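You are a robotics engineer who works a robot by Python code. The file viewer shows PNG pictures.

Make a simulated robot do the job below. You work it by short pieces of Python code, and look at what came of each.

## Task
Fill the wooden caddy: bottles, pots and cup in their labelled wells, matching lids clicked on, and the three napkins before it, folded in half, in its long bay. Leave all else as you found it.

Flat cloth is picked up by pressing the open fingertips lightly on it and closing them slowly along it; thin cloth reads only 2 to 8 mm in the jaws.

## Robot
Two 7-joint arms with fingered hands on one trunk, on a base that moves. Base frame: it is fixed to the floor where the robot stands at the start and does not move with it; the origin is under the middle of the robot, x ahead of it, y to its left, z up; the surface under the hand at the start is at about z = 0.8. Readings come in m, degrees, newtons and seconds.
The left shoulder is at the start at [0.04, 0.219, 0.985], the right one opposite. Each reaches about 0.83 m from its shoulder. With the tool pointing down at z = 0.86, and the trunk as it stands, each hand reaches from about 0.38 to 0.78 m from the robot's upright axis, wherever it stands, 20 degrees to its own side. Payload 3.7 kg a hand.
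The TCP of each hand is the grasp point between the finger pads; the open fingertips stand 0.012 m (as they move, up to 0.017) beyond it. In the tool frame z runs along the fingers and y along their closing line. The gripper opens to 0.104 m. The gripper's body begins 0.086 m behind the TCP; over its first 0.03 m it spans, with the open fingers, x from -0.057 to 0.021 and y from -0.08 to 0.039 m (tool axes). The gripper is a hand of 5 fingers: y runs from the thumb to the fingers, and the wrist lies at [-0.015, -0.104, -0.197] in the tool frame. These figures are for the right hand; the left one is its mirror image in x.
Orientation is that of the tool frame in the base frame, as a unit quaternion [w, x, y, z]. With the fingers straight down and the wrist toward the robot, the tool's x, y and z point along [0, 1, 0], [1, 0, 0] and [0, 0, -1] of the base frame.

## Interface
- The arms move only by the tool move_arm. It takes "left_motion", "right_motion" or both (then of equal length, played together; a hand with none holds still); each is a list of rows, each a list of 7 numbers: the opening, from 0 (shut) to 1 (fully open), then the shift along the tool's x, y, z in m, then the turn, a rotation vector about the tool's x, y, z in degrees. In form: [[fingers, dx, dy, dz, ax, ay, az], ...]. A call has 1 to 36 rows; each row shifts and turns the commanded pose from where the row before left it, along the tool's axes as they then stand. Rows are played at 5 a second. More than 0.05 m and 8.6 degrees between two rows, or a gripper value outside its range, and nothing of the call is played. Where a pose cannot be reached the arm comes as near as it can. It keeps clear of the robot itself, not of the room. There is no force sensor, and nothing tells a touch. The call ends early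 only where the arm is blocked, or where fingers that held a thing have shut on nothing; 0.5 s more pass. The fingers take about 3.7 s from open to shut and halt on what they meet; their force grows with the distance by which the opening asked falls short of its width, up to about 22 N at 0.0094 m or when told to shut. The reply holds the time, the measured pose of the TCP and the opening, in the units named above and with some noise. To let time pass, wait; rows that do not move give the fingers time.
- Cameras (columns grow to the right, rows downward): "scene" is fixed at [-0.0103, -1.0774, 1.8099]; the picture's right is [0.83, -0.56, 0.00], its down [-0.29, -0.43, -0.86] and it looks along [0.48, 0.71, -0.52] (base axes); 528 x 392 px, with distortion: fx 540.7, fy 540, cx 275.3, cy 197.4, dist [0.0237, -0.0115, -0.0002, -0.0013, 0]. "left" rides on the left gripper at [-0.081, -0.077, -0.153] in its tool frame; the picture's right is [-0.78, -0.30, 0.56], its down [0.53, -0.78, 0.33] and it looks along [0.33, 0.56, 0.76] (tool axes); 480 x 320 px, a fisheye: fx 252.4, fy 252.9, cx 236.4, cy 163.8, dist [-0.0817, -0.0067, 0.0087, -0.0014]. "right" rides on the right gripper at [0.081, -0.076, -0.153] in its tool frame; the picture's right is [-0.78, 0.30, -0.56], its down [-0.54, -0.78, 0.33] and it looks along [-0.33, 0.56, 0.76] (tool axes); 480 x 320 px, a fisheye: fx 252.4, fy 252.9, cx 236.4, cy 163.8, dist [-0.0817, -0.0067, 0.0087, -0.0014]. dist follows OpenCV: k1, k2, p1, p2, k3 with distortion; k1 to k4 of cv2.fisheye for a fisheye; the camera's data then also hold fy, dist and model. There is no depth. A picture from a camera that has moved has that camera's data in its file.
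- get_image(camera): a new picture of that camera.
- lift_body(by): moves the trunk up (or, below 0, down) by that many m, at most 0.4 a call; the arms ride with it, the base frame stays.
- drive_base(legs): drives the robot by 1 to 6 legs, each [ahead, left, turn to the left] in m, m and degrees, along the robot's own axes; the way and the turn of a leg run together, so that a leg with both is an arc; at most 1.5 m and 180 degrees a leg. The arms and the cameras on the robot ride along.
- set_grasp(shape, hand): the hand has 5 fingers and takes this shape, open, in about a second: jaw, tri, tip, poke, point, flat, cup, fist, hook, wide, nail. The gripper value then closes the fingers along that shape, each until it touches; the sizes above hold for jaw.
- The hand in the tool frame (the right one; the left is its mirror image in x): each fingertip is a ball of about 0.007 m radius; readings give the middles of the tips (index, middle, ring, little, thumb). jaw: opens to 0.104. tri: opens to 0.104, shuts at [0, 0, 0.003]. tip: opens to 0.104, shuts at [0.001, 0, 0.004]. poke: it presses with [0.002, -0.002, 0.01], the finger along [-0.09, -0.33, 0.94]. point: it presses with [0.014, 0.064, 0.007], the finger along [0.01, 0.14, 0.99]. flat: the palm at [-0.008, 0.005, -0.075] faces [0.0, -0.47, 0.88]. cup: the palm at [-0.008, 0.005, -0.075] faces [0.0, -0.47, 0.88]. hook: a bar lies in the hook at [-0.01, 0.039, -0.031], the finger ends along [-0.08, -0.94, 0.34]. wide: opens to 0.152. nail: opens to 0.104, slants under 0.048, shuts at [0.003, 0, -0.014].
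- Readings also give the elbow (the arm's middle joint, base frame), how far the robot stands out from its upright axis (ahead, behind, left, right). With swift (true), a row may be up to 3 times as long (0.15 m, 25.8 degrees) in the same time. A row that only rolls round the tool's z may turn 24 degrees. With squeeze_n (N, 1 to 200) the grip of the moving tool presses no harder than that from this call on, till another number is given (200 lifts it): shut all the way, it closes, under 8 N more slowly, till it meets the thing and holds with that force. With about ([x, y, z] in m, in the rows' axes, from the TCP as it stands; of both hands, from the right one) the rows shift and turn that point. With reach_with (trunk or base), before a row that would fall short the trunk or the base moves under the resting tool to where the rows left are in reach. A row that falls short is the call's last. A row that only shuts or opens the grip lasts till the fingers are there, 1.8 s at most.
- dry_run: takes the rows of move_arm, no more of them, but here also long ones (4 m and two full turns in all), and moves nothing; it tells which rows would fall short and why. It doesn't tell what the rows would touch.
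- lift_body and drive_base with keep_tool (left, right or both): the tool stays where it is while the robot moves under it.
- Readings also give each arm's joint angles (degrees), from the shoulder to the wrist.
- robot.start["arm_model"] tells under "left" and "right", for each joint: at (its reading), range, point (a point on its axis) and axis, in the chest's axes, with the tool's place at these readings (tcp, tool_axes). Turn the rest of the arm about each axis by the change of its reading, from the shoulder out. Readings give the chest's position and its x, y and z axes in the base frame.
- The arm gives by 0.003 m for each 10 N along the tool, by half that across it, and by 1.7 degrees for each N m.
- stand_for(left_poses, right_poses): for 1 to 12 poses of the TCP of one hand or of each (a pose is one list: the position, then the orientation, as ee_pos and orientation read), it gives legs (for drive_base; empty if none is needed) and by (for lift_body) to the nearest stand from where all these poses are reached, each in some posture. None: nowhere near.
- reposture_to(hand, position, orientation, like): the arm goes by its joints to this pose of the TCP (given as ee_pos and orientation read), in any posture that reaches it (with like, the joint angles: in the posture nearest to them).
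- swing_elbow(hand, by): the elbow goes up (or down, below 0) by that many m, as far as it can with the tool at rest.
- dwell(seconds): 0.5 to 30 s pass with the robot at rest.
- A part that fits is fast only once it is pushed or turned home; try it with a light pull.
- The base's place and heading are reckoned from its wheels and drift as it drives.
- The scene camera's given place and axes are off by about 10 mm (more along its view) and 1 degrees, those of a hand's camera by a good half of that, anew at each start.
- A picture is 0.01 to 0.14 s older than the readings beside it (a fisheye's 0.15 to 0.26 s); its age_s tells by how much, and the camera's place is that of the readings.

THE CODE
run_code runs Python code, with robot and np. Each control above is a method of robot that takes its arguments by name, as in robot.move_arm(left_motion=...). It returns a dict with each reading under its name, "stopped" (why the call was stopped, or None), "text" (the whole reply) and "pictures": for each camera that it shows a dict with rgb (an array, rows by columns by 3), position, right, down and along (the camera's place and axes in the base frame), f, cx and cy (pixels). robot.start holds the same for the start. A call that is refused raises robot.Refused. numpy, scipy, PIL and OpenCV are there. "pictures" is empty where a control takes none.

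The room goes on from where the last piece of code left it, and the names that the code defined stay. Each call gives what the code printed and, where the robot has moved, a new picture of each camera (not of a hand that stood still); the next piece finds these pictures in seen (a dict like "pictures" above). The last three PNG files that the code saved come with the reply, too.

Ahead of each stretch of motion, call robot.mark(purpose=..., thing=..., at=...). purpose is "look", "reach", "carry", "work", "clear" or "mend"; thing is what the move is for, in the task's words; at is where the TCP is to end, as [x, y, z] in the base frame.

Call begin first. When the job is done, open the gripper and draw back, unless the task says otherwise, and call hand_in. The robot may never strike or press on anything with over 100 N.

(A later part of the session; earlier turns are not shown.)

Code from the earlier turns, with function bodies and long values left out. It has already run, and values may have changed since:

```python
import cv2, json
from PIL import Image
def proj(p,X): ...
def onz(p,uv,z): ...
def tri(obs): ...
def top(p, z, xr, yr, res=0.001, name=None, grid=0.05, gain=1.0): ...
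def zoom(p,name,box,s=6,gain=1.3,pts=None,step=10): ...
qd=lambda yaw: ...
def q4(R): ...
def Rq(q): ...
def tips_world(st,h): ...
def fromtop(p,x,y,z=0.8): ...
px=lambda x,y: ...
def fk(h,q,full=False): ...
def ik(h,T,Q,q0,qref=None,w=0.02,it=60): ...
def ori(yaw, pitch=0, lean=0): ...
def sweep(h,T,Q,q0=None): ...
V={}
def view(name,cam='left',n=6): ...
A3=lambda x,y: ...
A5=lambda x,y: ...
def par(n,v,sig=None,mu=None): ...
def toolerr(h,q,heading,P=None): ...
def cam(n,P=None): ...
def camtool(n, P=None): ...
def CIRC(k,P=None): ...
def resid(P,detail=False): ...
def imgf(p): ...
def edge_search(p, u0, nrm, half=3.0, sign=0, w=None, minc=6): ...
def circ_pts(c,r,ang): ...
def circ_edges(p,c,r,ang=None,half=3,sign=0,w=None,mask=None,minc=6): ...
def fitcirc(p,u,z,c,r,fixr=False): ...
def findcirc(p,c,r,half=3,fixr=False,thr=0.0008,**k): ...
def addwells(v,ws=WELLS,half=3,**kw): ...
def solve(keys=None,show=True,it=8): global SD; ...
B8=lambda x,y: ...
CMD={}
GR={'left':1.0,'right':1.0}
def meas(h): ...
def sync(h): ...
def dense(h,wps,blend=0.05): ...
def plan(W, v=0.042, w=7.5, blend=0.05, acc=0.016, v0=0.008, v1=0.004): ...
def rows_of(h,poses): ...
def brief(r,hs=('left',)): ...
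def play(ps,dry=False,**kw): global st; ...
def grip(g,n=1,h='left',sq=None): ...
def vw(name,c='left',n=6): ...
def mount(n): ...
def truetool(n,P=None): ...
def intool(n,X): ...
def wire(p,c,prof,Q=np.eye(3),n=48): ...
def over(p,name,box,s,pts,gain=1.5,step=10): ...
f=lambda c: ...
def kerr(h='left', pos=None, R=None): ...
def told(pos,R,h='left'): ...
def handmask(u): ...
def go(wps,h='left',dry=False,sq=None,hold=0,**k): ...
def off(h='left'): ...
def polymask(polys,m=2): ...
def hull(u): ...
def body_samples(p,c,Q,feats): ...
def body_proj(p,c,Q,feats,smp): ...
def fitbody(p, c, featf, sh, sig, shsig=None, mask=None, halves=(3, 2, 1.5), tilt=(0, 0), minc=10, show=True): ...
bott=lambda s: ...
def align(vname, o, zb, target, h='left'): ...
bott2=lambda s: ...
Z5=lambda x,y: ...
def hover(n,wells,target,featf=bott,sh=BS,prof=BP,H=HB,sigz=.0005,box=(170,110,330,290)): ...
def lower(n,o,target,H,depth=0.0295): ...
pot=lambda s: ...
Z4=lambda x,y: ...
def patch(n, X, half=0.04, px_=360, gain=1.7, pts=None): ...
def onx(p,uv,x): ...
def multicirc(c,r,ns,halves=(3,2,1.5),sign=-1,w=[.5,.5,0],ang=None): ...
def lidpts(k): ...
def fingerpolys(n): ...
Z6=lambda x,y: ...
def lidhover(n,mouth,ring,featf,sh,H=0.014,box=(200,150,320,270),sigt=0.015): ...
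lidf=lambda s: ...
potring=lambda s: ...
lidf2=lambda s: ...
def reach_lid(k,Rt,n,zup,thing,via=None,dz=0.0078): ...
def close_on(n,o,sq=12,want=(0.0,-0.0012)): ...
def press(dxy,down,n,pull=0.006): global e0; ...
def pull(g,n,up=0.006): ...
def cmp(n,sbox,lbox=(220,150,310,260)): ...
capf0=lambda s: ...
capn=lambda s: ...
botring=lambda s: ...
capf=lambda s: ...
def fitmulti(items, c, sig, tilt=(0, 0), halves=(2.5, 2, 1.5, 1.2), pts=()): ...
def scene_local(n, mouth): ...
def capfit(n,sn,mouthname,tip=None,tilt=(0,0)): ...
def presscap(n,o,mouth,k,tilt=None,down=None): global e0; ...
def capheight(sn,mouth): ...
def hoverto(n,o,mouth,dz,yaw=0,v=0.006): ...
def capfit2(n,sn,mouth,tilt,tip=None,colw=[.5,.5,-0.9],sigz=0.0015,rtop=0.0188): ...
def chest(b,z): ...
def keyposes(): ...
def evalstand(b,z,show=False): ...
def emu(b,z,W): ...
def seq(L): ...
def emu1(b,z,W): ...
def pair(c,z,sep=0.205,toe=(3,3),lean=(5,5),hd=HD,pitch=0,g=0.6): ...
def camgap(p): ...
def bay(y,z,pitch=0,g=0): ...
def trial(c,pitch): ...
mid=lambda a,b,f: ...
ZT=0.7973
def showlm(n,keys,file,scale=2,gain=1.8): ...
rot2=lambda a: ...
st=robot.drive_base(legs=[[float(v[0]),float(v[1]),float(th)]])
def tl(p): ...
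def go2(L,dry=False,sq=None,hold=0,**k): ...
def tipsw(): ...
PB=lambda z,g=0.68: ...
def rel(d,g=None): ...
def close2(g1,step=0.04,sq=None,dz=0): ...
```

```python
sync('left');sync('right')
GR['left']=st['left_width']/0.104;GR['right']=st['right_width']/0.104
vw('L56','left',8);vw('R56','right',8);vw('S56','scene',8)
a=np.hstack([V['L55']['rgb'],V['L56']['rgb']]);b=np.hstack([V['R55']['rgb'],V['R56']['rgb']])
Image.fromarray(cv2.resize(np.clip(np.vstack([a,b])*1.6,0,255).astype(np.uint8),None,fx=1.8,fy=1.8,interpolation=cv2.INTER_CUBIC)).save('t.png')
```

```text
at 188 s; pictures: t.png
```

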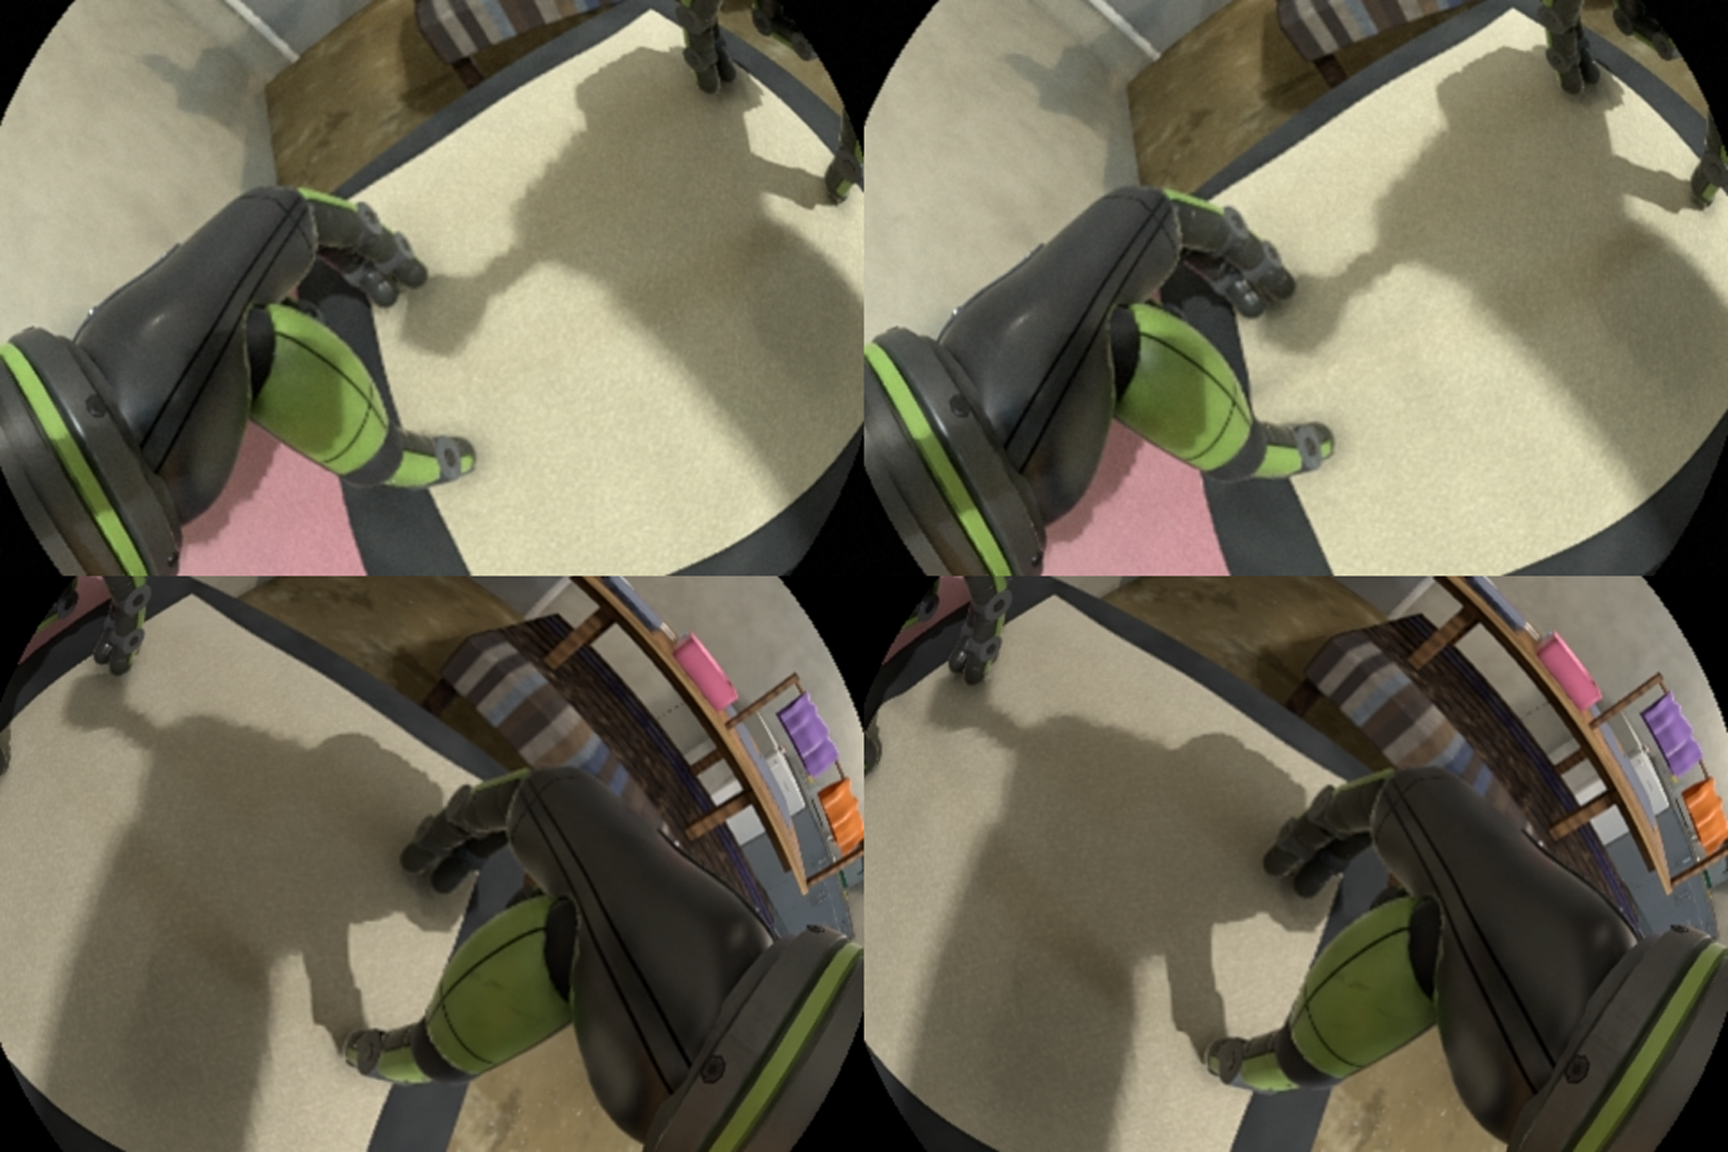

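```python
def close2(g1,step=0.04,sq=None,dz=(0,0),hs=('left','right')):
    n=int(np.ceil(max(abs(GR[h]-g1) for h in hs)/step-1e-9))
    ps={h:[(CMD[h][0]+np.array([0,0,dz[j]*min(1,(i+1)/2)]),CMD[h][1],max(0,GR[h]+(g1-GR[h])*(i+1)/n)) for i in range(n)] for j,h in enumerate(('left','right')) if h in hs}
    return play(ps,**({} if sq is None else {'squeeze_n':sq}))
close2(0.3,dz=(-0.0012,-0.0012))
tipsw()
```

```text
time: 189.7
left_ee_pos: [0.5918, -0.1989, 0.8089]
left_orientation: [0.006, 0.999, -0.003, -0.04]
left_width: 0.051
left_shape: tri
left_fingertips: [[-0.0084, 0.0334, 0.0044], [0.0088, 0.0328, 0.0038], [0.0253, -0.0065, -0.0562], [0.0377, -0.0074, -0.0619], [0.0001, -0.0331, 0.002]]
left_joint angles: [81.3, 6.7, -94.7, 54.5, 53.4, -57.0, 67.3]
left_elbow: [0.844, 0.098, 1.056]
right_ee_pos: [0.387, -0.2116, 0.8125]
right_orientation: [0.005, 0.998, 0.054, 0.045]
right_width: 0.0612
right_shape: tri
right_fingertips: [[0.0086, 0.0376, 0.0039], [-0.0088, 0.0362, 0.0043], [-0.0236, -0.0071, -0.0568], [-0.0358, -0.008, -0.0628], [0.0007, -0.0414, 0.0033]]
right_joint angles: [79.5, 26.4, -88.2, 50.0, 79.1, -43.7, 16.9]
right_elbow: [0.2701, 0.1749, 1.0529]
left joints allow a turn about the tool's z of: [60.0, -40.0]
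right joints allow a turn about the tool's z of: [70.0, -30.0]
trunk travel left (down, up): [-0.343, 0.129]
robot x, y, heading: [0.642, 0.4695, -95.1]
stands out: [0.78, 0.38, 0.31, 0.4]
chest position: [0.6394, 0.4679, 1.1051]
chest axes: [[-0.0895, -0.996, -0.003], [0.996, -0.0895, 0.0007], [-0.001, -0.0029, 1.0]]
stopped in row 2 (right hand): the held thing left the tool; the commanded pose is now the measured one
t 189.7 stopped stopped in row 2 (right hand): the held thing left the tool; the commanded pose is now the measured one {"left joints allow a turn about the tool's z of": [60.0, -40.0], "right joints allow a turn about the tool's z of": [70.0, -30.0], 'stopped in row 2 (right hand)': 'the held thing left the tool; the commanded pose is now the measured one'}
left [ 0.5918 -0.1989  0.8089] err mm [-0.1 -0.2  1.3] deg [-0.11  0.11  0.  ] w 0.051 elbow [0.844, 0.098, 1.056] q [81.3, 6.7, -94.7, 54.5, 53.4, -57.0, 67.3]
right [ 0.387  -0.2116  0.8125] err mm [0.2 0.2 1.4] deg [0. 0. 0.] w 0.0612 elbow [0.2701, 0.1749, 1.0529] q [79.5, 26.4, -88.2, 50.0, 79.1, -43.7, 16.9]
left w 0.051 tool [[-0.0084, 0.0334, 0.0044], [0.0088, 0.0328, 0.0038], [0.0001, -0.0331, 0.002]] z [0.8056 0.8048 0.8065]
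right w 0.0612 tool [[0.0086, 0.0376, 0.0039], [-0.0088, 0.0362, 0.0043], [0.0007, -0.0414, 0.0033]] z [0.8099 0.808  0.8087]
at 190 s; pictures: scene, right, left
```

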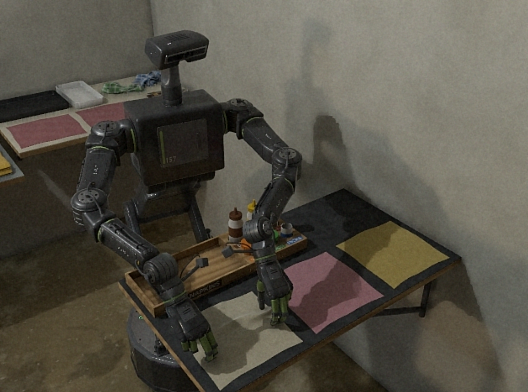

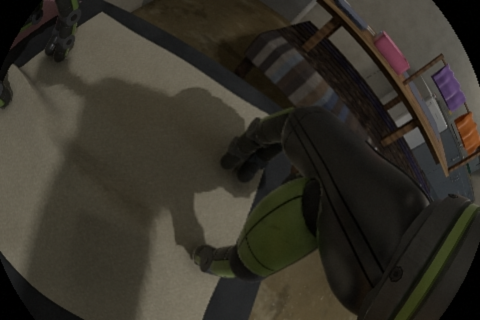

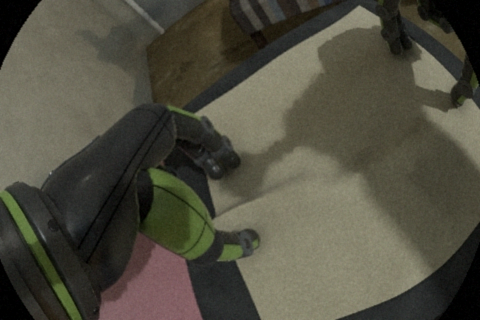

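```python
sync('left');sync('right')
ps={h:[(CMD[h][0]+np.array([0,0,-0.0014]),CMD[h][1],0.0)]*11 for h in ('left','right')}
play(ps)
tipsw()
```

```text
t 192.5 stopped None {"left joints allow a turn about the tool's z of": [60.0, -40.0], "right joints allow a turn about the tool's z of": [70.0, -30.0]}
left [ 0.5911 -0.1993  0.8101] err mm [-0.7 -0.4  2.6] deg [-0.11  0.11  0.  ] w 0.0 elbow [0.844, 0.098, 1.056] q [81.3, 6.7, -94.6, 54.4, 53.4, -56.9, 67.3]
right [ 0.387  -0.212   0.8128] err mm [ 0.  -0.4  1.7] deg [-0.22 -0.01 -0.12] w 0.06 elbow [0.27, 0.1751, 1.052] q [79.4, 26.4, -88.2, 50.1, 79.0, -43.5, 17.0]
left w 0.0 tool [[-0.0121, 0.0, 0.0025], [0.0082, 0.0074, 0.0038], [0.0018, -0.0088, 0.0022]] z [0.8086 0.8057 0.8076]
right w 0.06 tool [[0.0086, 0.0376, 0.0039], [-0.0097, 0.038, 0.0043], [0.0003, -0.0367, 0.0028]] z [0.8104 0.8084 0.8094]
at 193 s; pictures: scene, right, left
```

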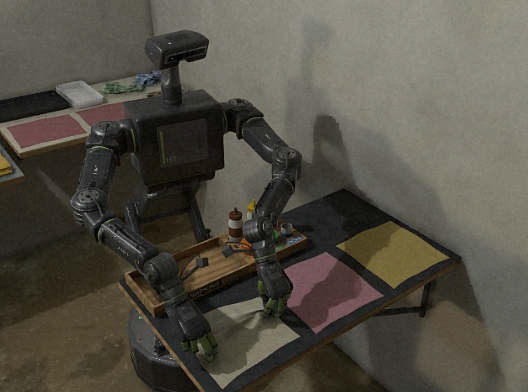

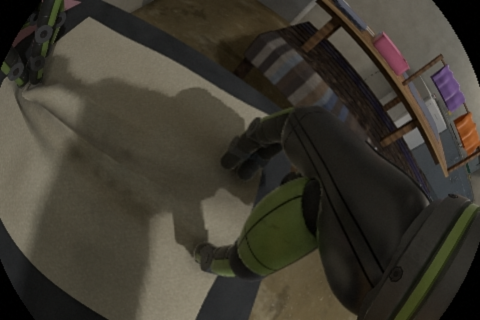

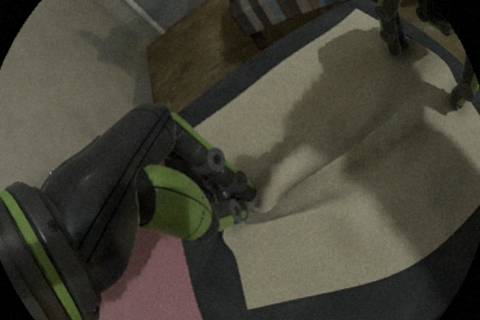

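```python
vw('L57','left',8);vw('R57','right',8);vw('S57','scene',8)
zoom(V['L57'],'z1.png',(150,100,350,320),4,2.0);zoom(V['R57'],'z2.png',(0,0,320,320),3,2.2);zoom(V['S57'],'z3.png',(160,270,320,392),6,1.8)
```

```text
at 193 s; pictures: z1.png, z2.png, z3.png
```

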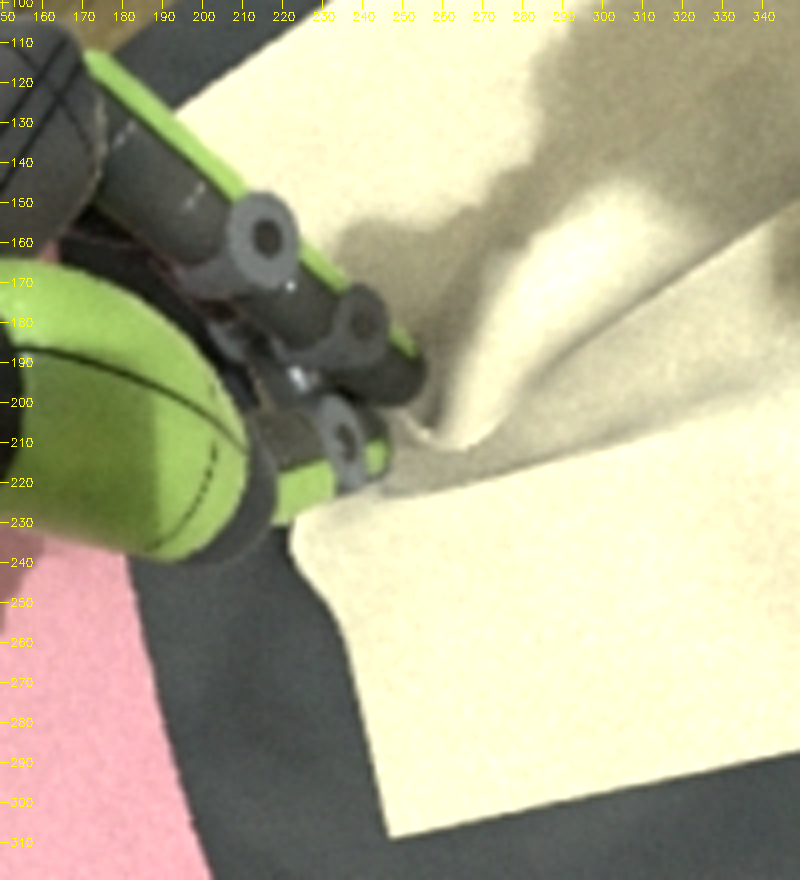

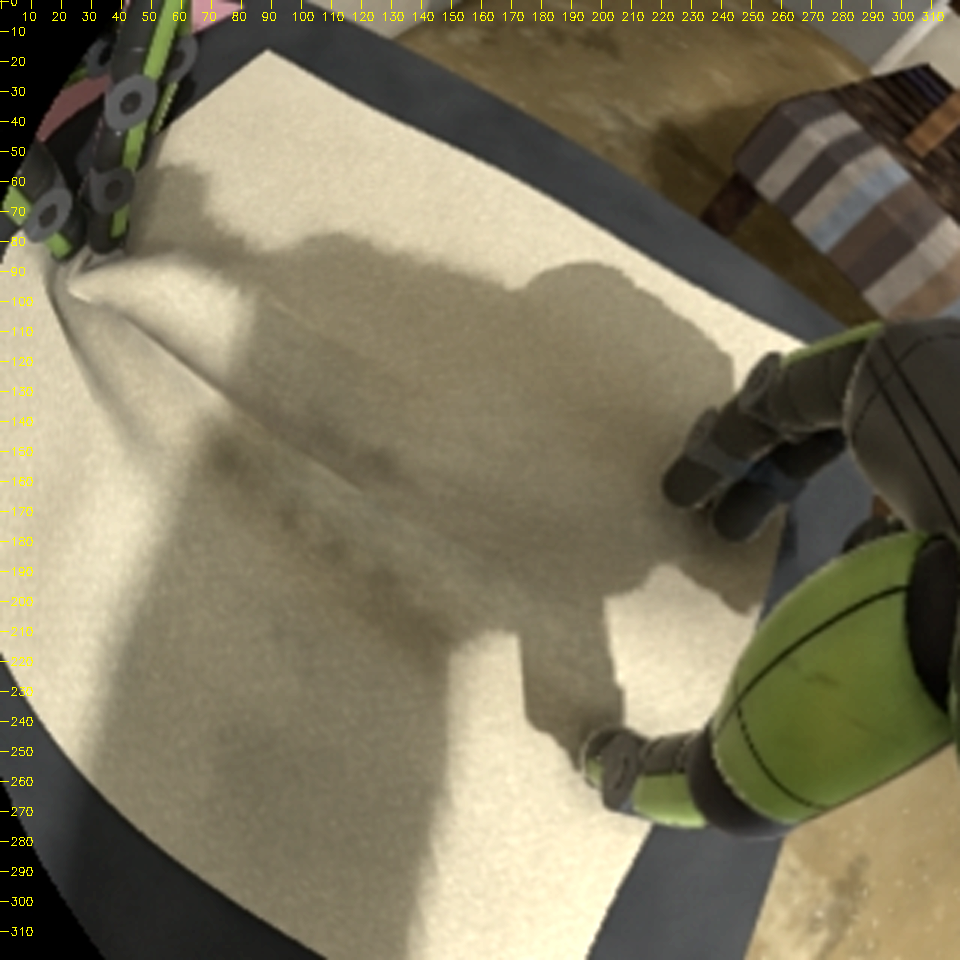

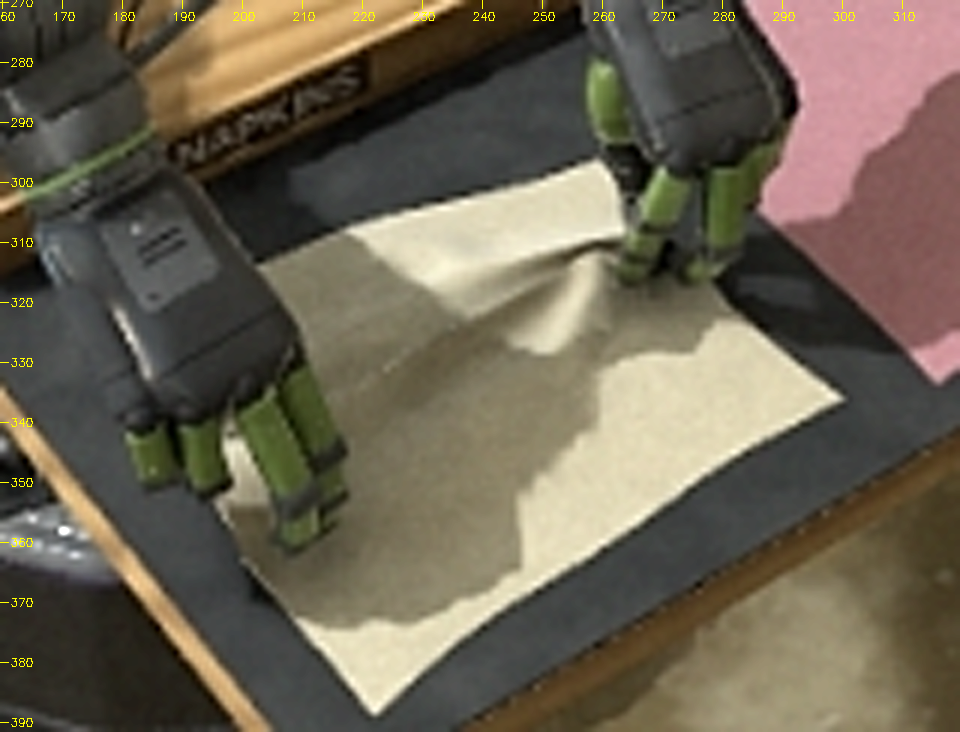

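```python
p,R=CMD['right']
ps={'right':[(p+np.array([0,0,0.0011]),R,0.0)]*12}
play(ps)
tipsw()
```

```text
t 195.4 stopped None {"right joints allow a turn about the tool's z of": [70.0, -30.0]}
right [ 0.3871 -0.2114  0.8128] err mm [0.1 0.2 0.6] deg [ 0.01 -0.   -0.11] w 0.062 elbow [0.2711, 0.175, 1.0522] q [79.4, 26.3, -88.1, 49.8, 79.2, -43.8, 16.7]
left w 0.0 tool [[-0.0103, -0.0017, 0.003], [0.0091, 0.0048, 0.0033], [0.0009, -0.0015, 0.0008]] z [0.8085 0.8067 0.8098]
right w 0.062 tool [[0.0086, 0.0376, 0.0039], [-0.0097, 0.038, 0.0043], [0.0002, -0.0385, 0.0032]] z [0.8102 0.8082 0.8091]
at 195 s; pictures: scene
```

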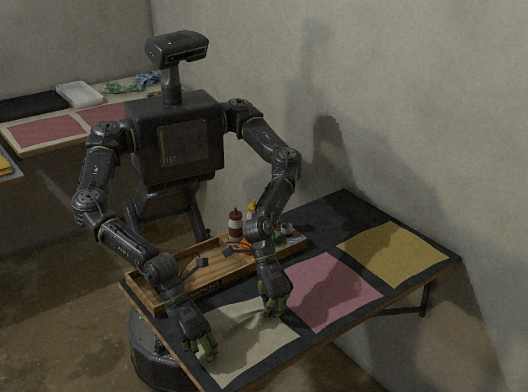

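```python
vw('L58','left',10);vw('R58','right',10);vw('S58','scene',12)
zoom(V['L58'],'z1.png',(180,140,330,270),6,1.4);zoom(V['R58'],'z2.png',(0,30,120,150),8,1.8);zoom(V['S58'],'z3.png',(230,285,305,345),12,1.5)
print(st['text'])
```

```text
time: 195.4
left_ee_pos: [0.5911, -0.1991, 0.8107]
left_orientation: [0.008, 0.999, -0.003, -0.041]
left_width: 0.0
left_shape: tri
left_fingertips: [[-0.0103, -0.0017, 0.003], [0.0091, 0.0048, 0.0033], [0.026, -0.0043, -0.0651], [0.0371, -0.0056, -0.0702], [0.0009, -0.0015, 0.0008]]
left_joint angles: [81.3, 6.7, -94.6, 54.4, 53.4, -57.0, 67.2]
left_elbow: [0.844, 0.098, 1.056]
right_ee_pos: [0.3871, -0.2114, 0.8128]
right_orientation: [0.005, 0.998, 0.053, 0.045]
right_width: 0.062
right_shape: tri
right_fingertips: [[0.0086, 0.0376, 0.0039], [-0.0097, 0.038, 0.0043], [-0.0253, -0.0077, -0.0551], [-0.0357, -0.0075, -0.0606], [0.0002, -0.0385, 0.0032]]
right_joint angles: [79.4, 26.3, -88.1, 49.8, 79.2, -43.8, 16.7]
right_elbow: [0.2711, 0.175, 1.0522]
right joints allow a turn about the tool's z of: [70.0, -30.0]
trunk travel left (down, up): [-0.343, 0.129]
robot x, y, heading: [0.642, 0.4696, -95.1]
stands out: [0.78, 0.38, 0.3, 0.4]
chest position: [0.6394, 0.4686, 1.1051]
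chest axes: [[-0.0895, -0.996, -0.0024], [0.996, -0.0895, 0.0008], [-0.001, -0.0023, 1.0]]
at 195 s; pictures: z1.png, z2.png, z3.png
```

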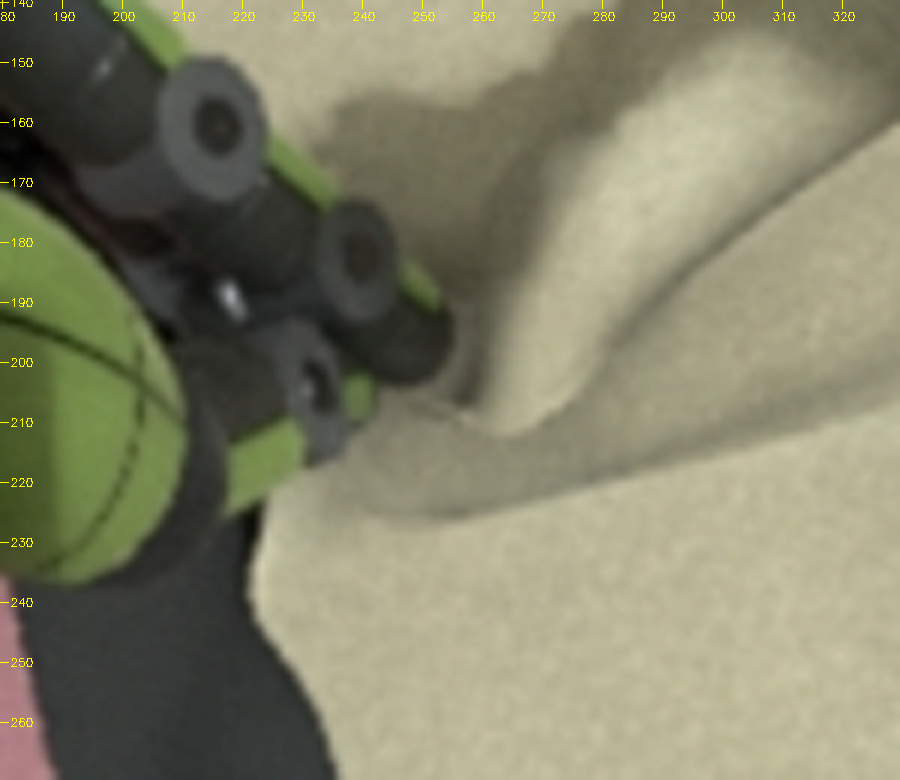

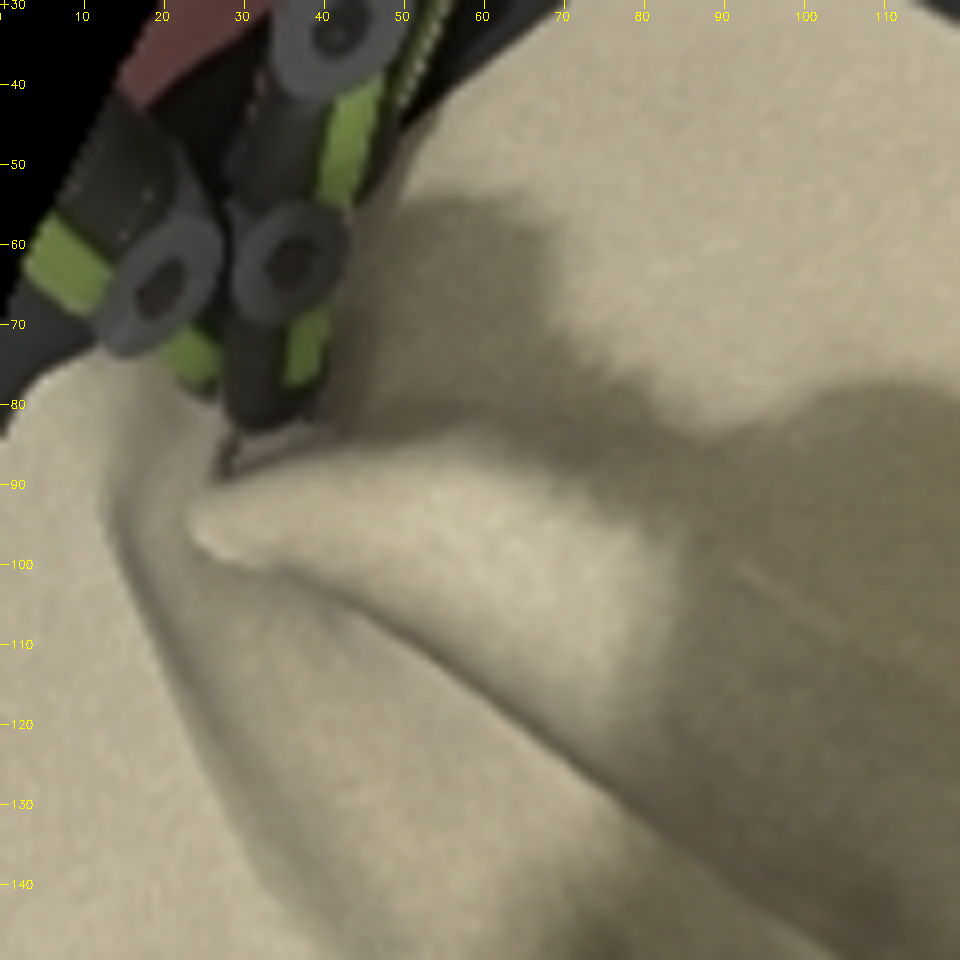

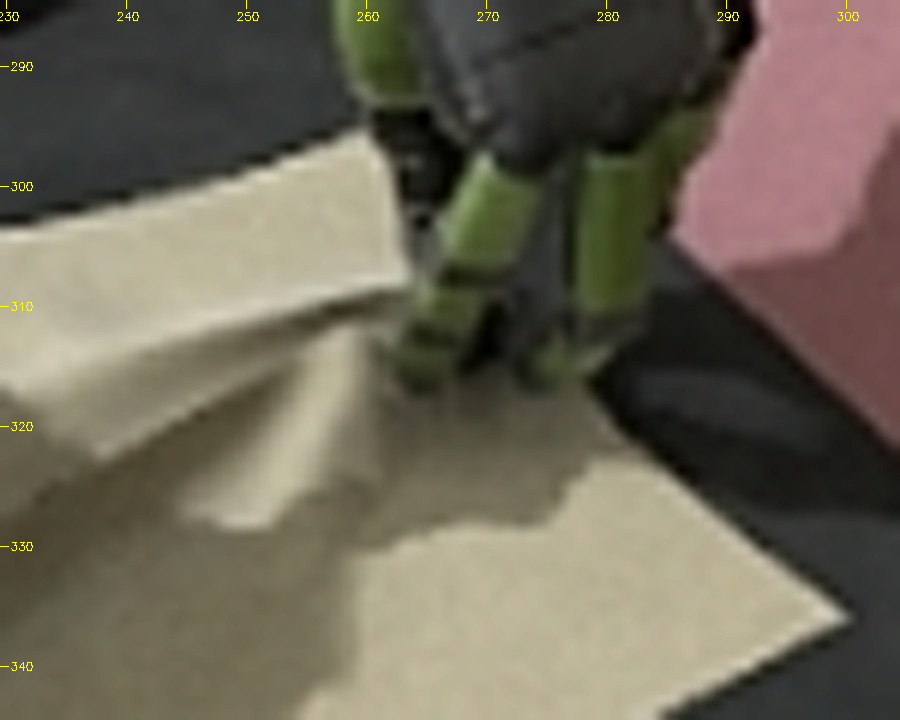

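```python
p,R=CMD['left']
robot.mark(purpose="work", thing="beige napkin", at=[float(x) for x in p+[0,0,0.018]])
go([(p+np.array([0,0,0.018]),R,0.0)],v=0.006,hold=2)
tipsw()
vw('L59','left',10);vw('R59','right',10);vw('S59','scene',12)
zoom(V['L59'],'z1.png',(180,140,330,270),6,1.4);zoom(V['R59'],'z2.png',(0,20,120,140),8,1.8);zoom(V['S59'],'z3.png',(230,285,305,345),12,1.5)
```

```text
t 197.1 stopped None {"left joints allow a turn about the tool's z of": [60.0, -40.0]}
left [ 0.5915 -0.1989  0.8252] err mm [-0.3  0.  -0.3] deg [-0.11  0.    0.  ] w 0.0 elbow [0.847, 0.0969, 1.063] q [82.6, 7.2, -93.7, 55.7, 54.0, -58.8, 66.8]
left w 0.0 tool [[-0.0096, -0.0008, 0.0034], [0.0103, 0.0071, 0.0047], [0.0025, 0.0022, 0.0001]] z [0.8226 0.8198 0.8249]
right w 0.062 tool [[0.0086, 0.0376, 0.0039], [-0.0097, 0.038, 0.0043], [0.0002, -0.0385, 0.0032]] z [0.8102 0.8082 0.8091]
at 197 s; pictures: scene, left, z1.png, z2.png, z3.png
```

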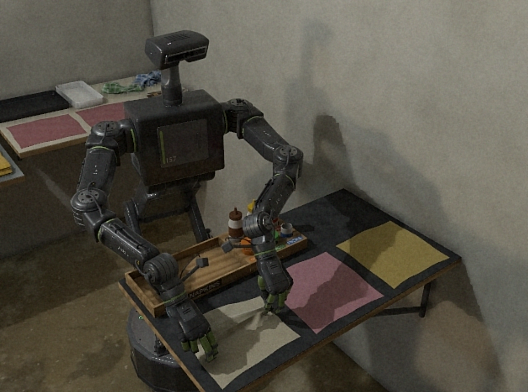

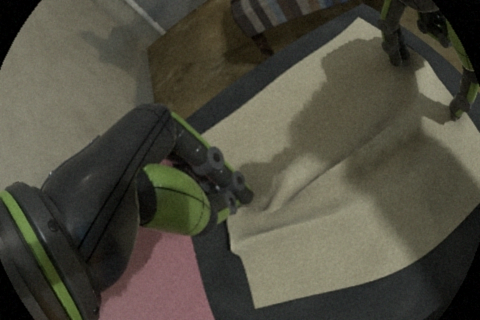

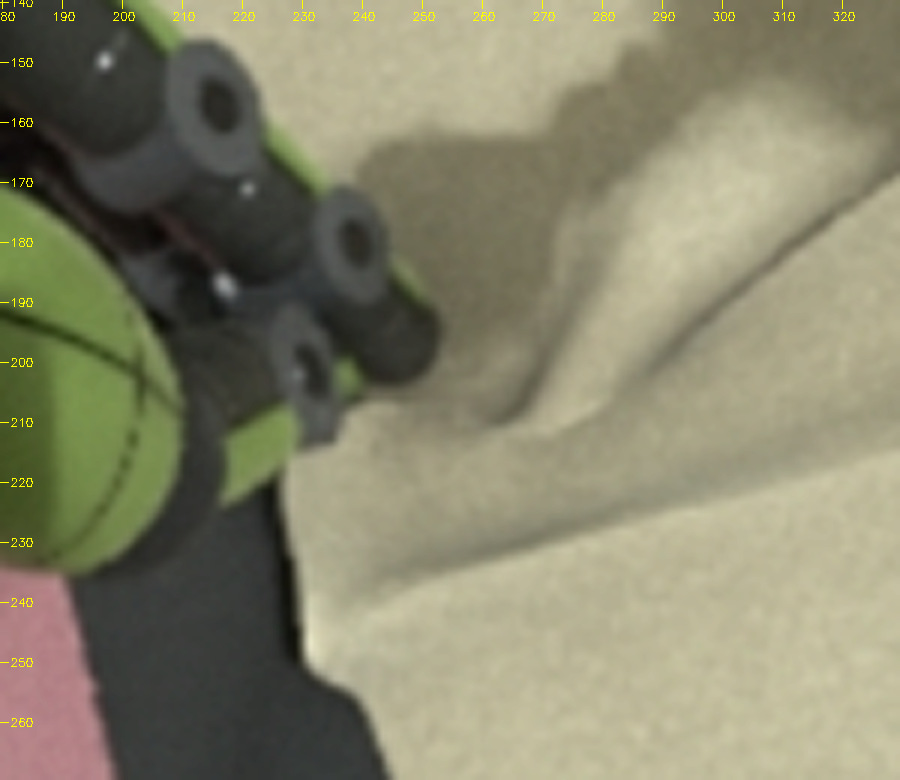

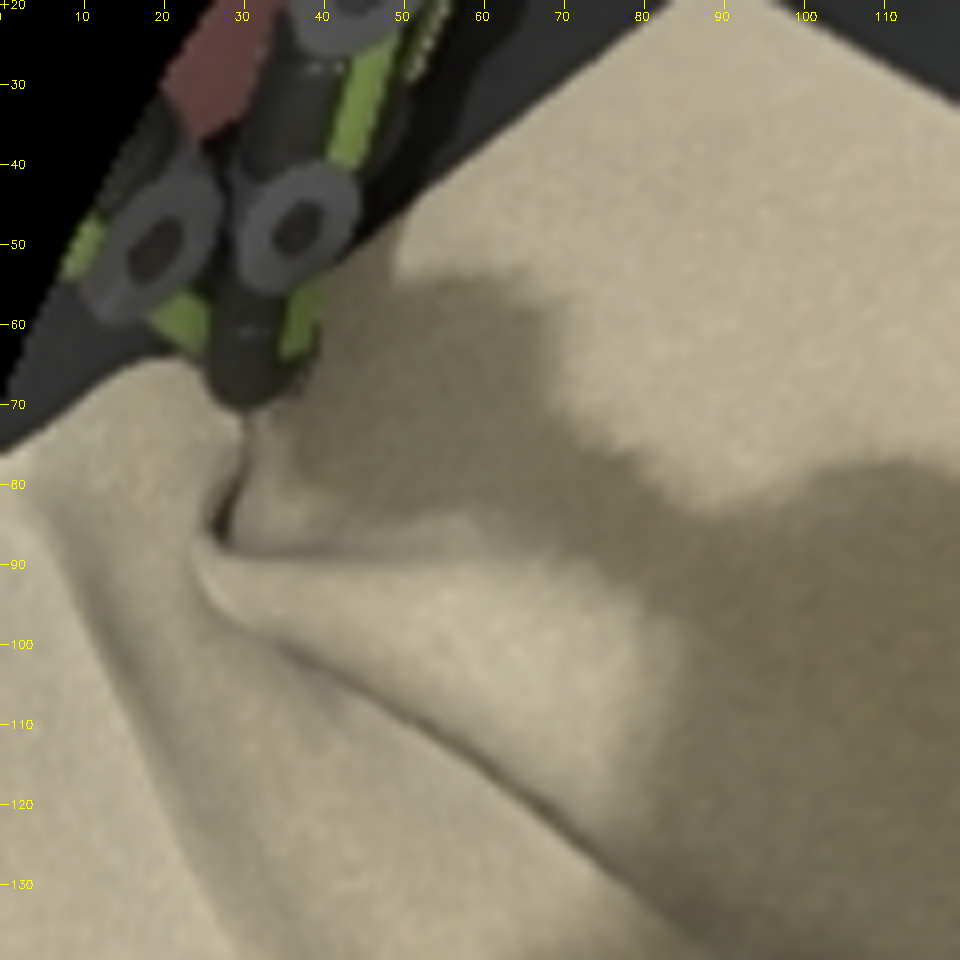

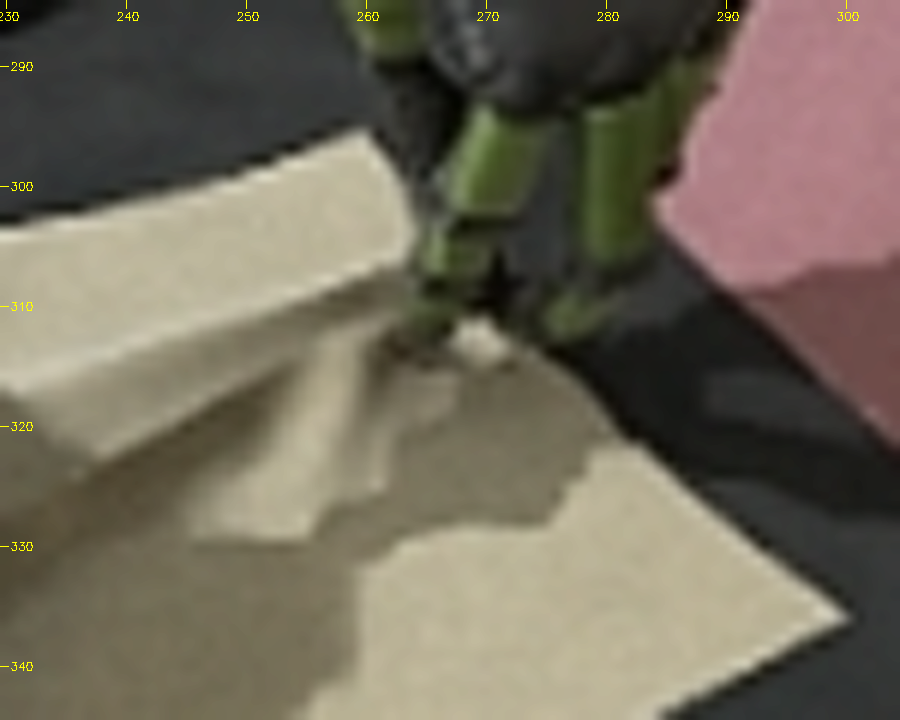

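```python
a=top(cam('L59'),ZT+0.002,(0.3,0.7),(-0.38,0.0),res=0.0005,gain=1.4);b=top(cam('R59'),ZT+0.002,(0.3,0.7),(-0.38,0.0),res=0.0005,gain=1.8)
Image.fromarray(np.hstack([a,b])).save('t.png')
a=top(cam('S59'),ZT+0.002,(0.3,0.7),(-0.38,0.0),res=0.0005,gain=1.4);b=top(cam('L56'),ZT+0.002,(0.3,0.7),(-0.38,0.0),res=0.0005,gain=1.4)
Image.fromarray(np.hstack([a,b])).save('t2.png')
```

```text
at 197 s; pictures: t.png, t2.png
```

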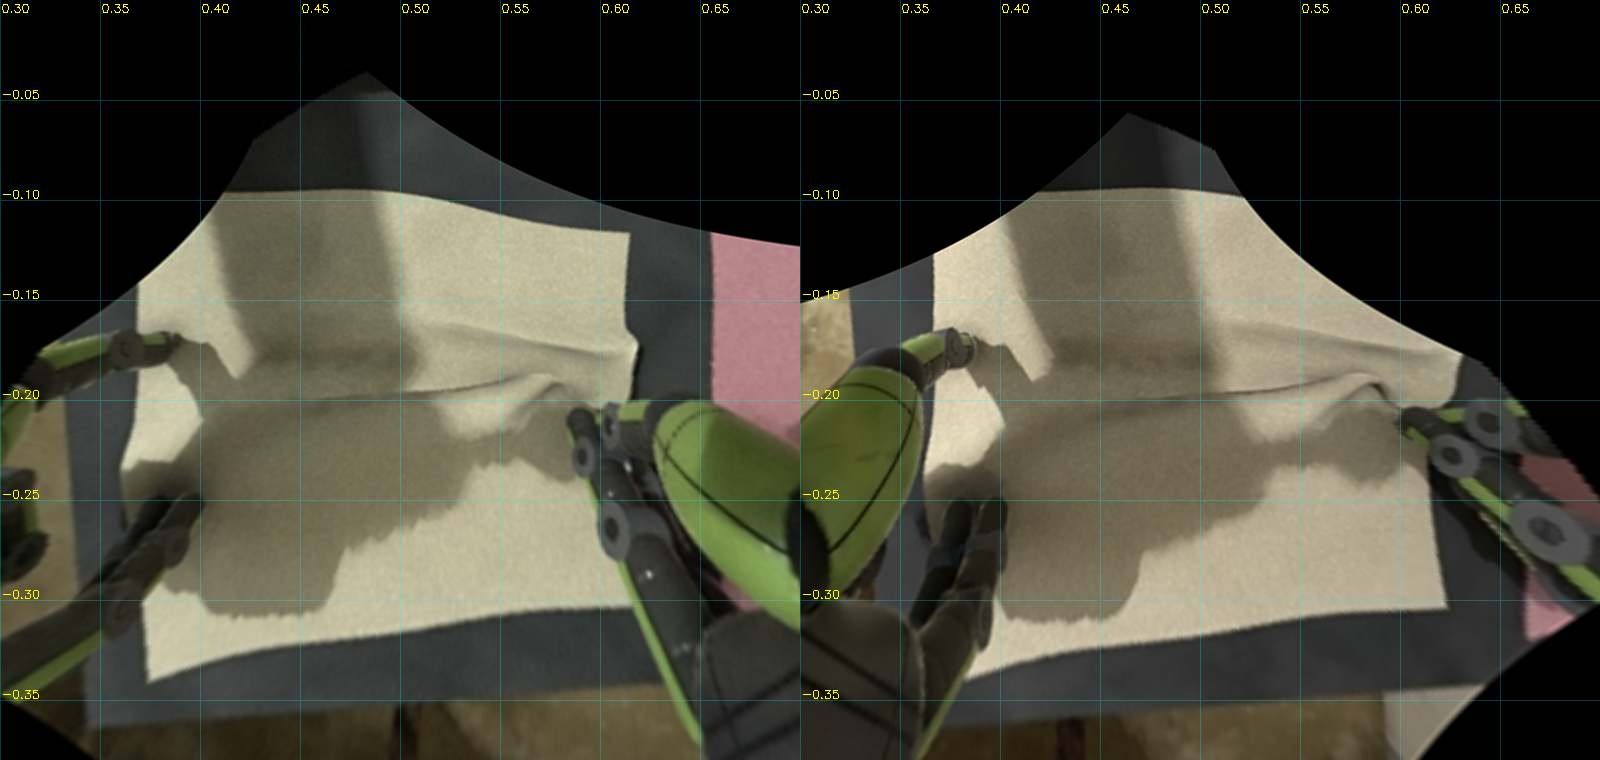

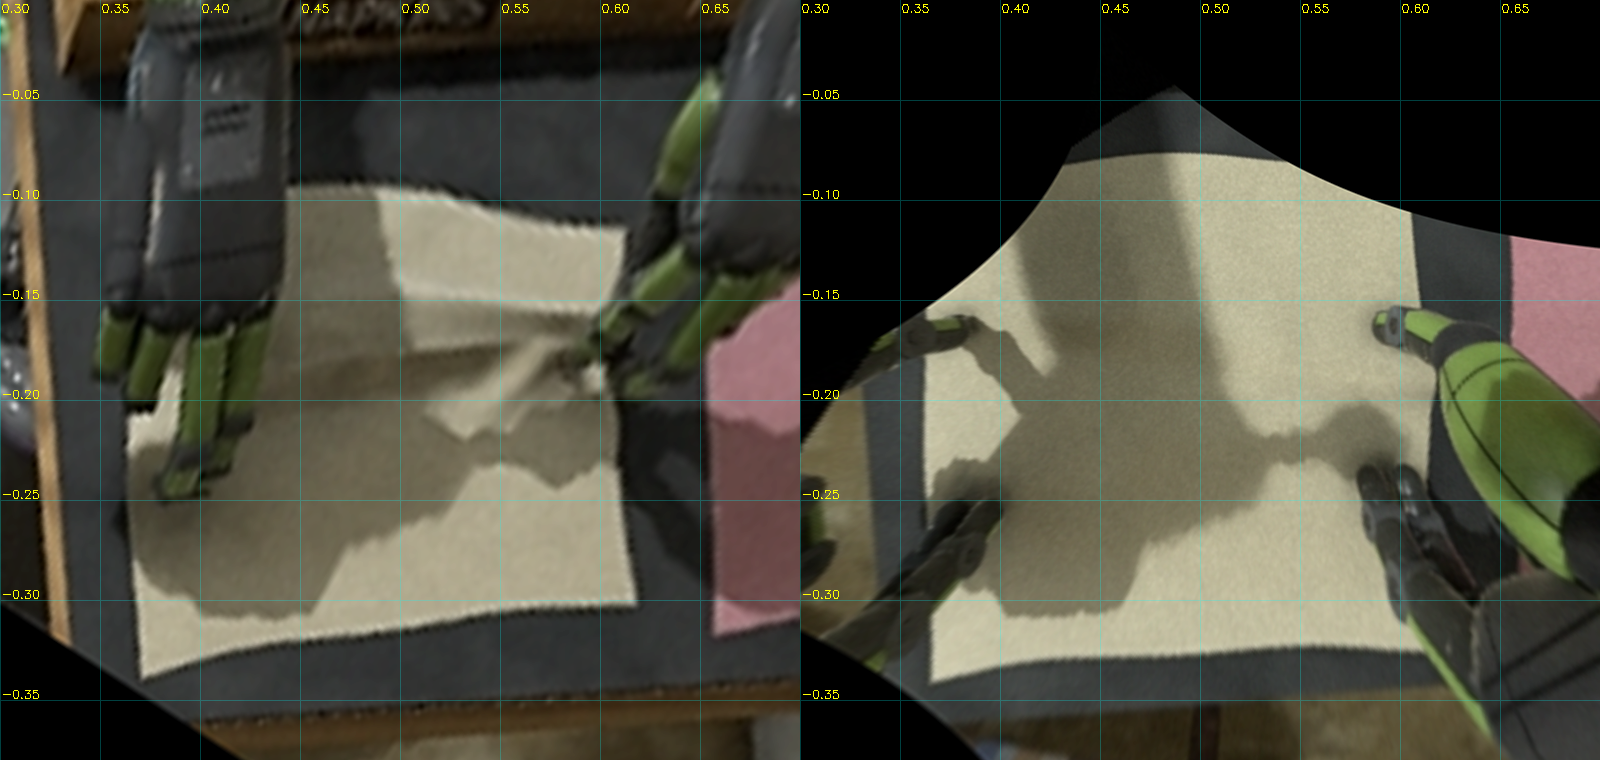

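```python
p,R=CMD['left']
go([(p+np.array([0,0,0.02]),R,0.0)],v=0.007,hold=2)
tipsw()
vw('L60','left',10);vw('R60','right',10);vw('S60','scene',12)
zoom(V['L60'],'z1.png',(170,130,350,320),5,1.4);zoom(V['R60'],'z2.png',(0,0,140,140),7,1.8);zoom(V['S60'],'z3.png',(230,280,305,345),12,1.5)
```

```text
t 198.6 stopped None {"left joints allow a turn about the tool's z of": [70.0, -40.0]}
left [ 0.5917 -0.1987  0.8453] err mm [-0.1  0.2 -0.2] deg [-0.11 -0.11  0.01] w 0.0005 elbow [0.85, 0.096, 1.0729] q [84.2, 7.8, -92.5, 57.2, 54.9, -60.9, 66.1]
left w 0.0005 tool [[-0.0101, 0.0, 0.0027], [0.0111, 0.0055, 0.0038], [0.0028, 0.0002, -0.0004]] z [0.8434 0.8407 0.8455]
right w 0.0622 tool [[0.0086, 0.0376, 0.0039], [-0.008, 0.0382, 0.0037], [-0.0003, -0.0382, 0.0031]] z [0.8101 0.8089 0.809 ]
at 199 s; pictures: scene, left, z1.png, z2.png, z3.png
```

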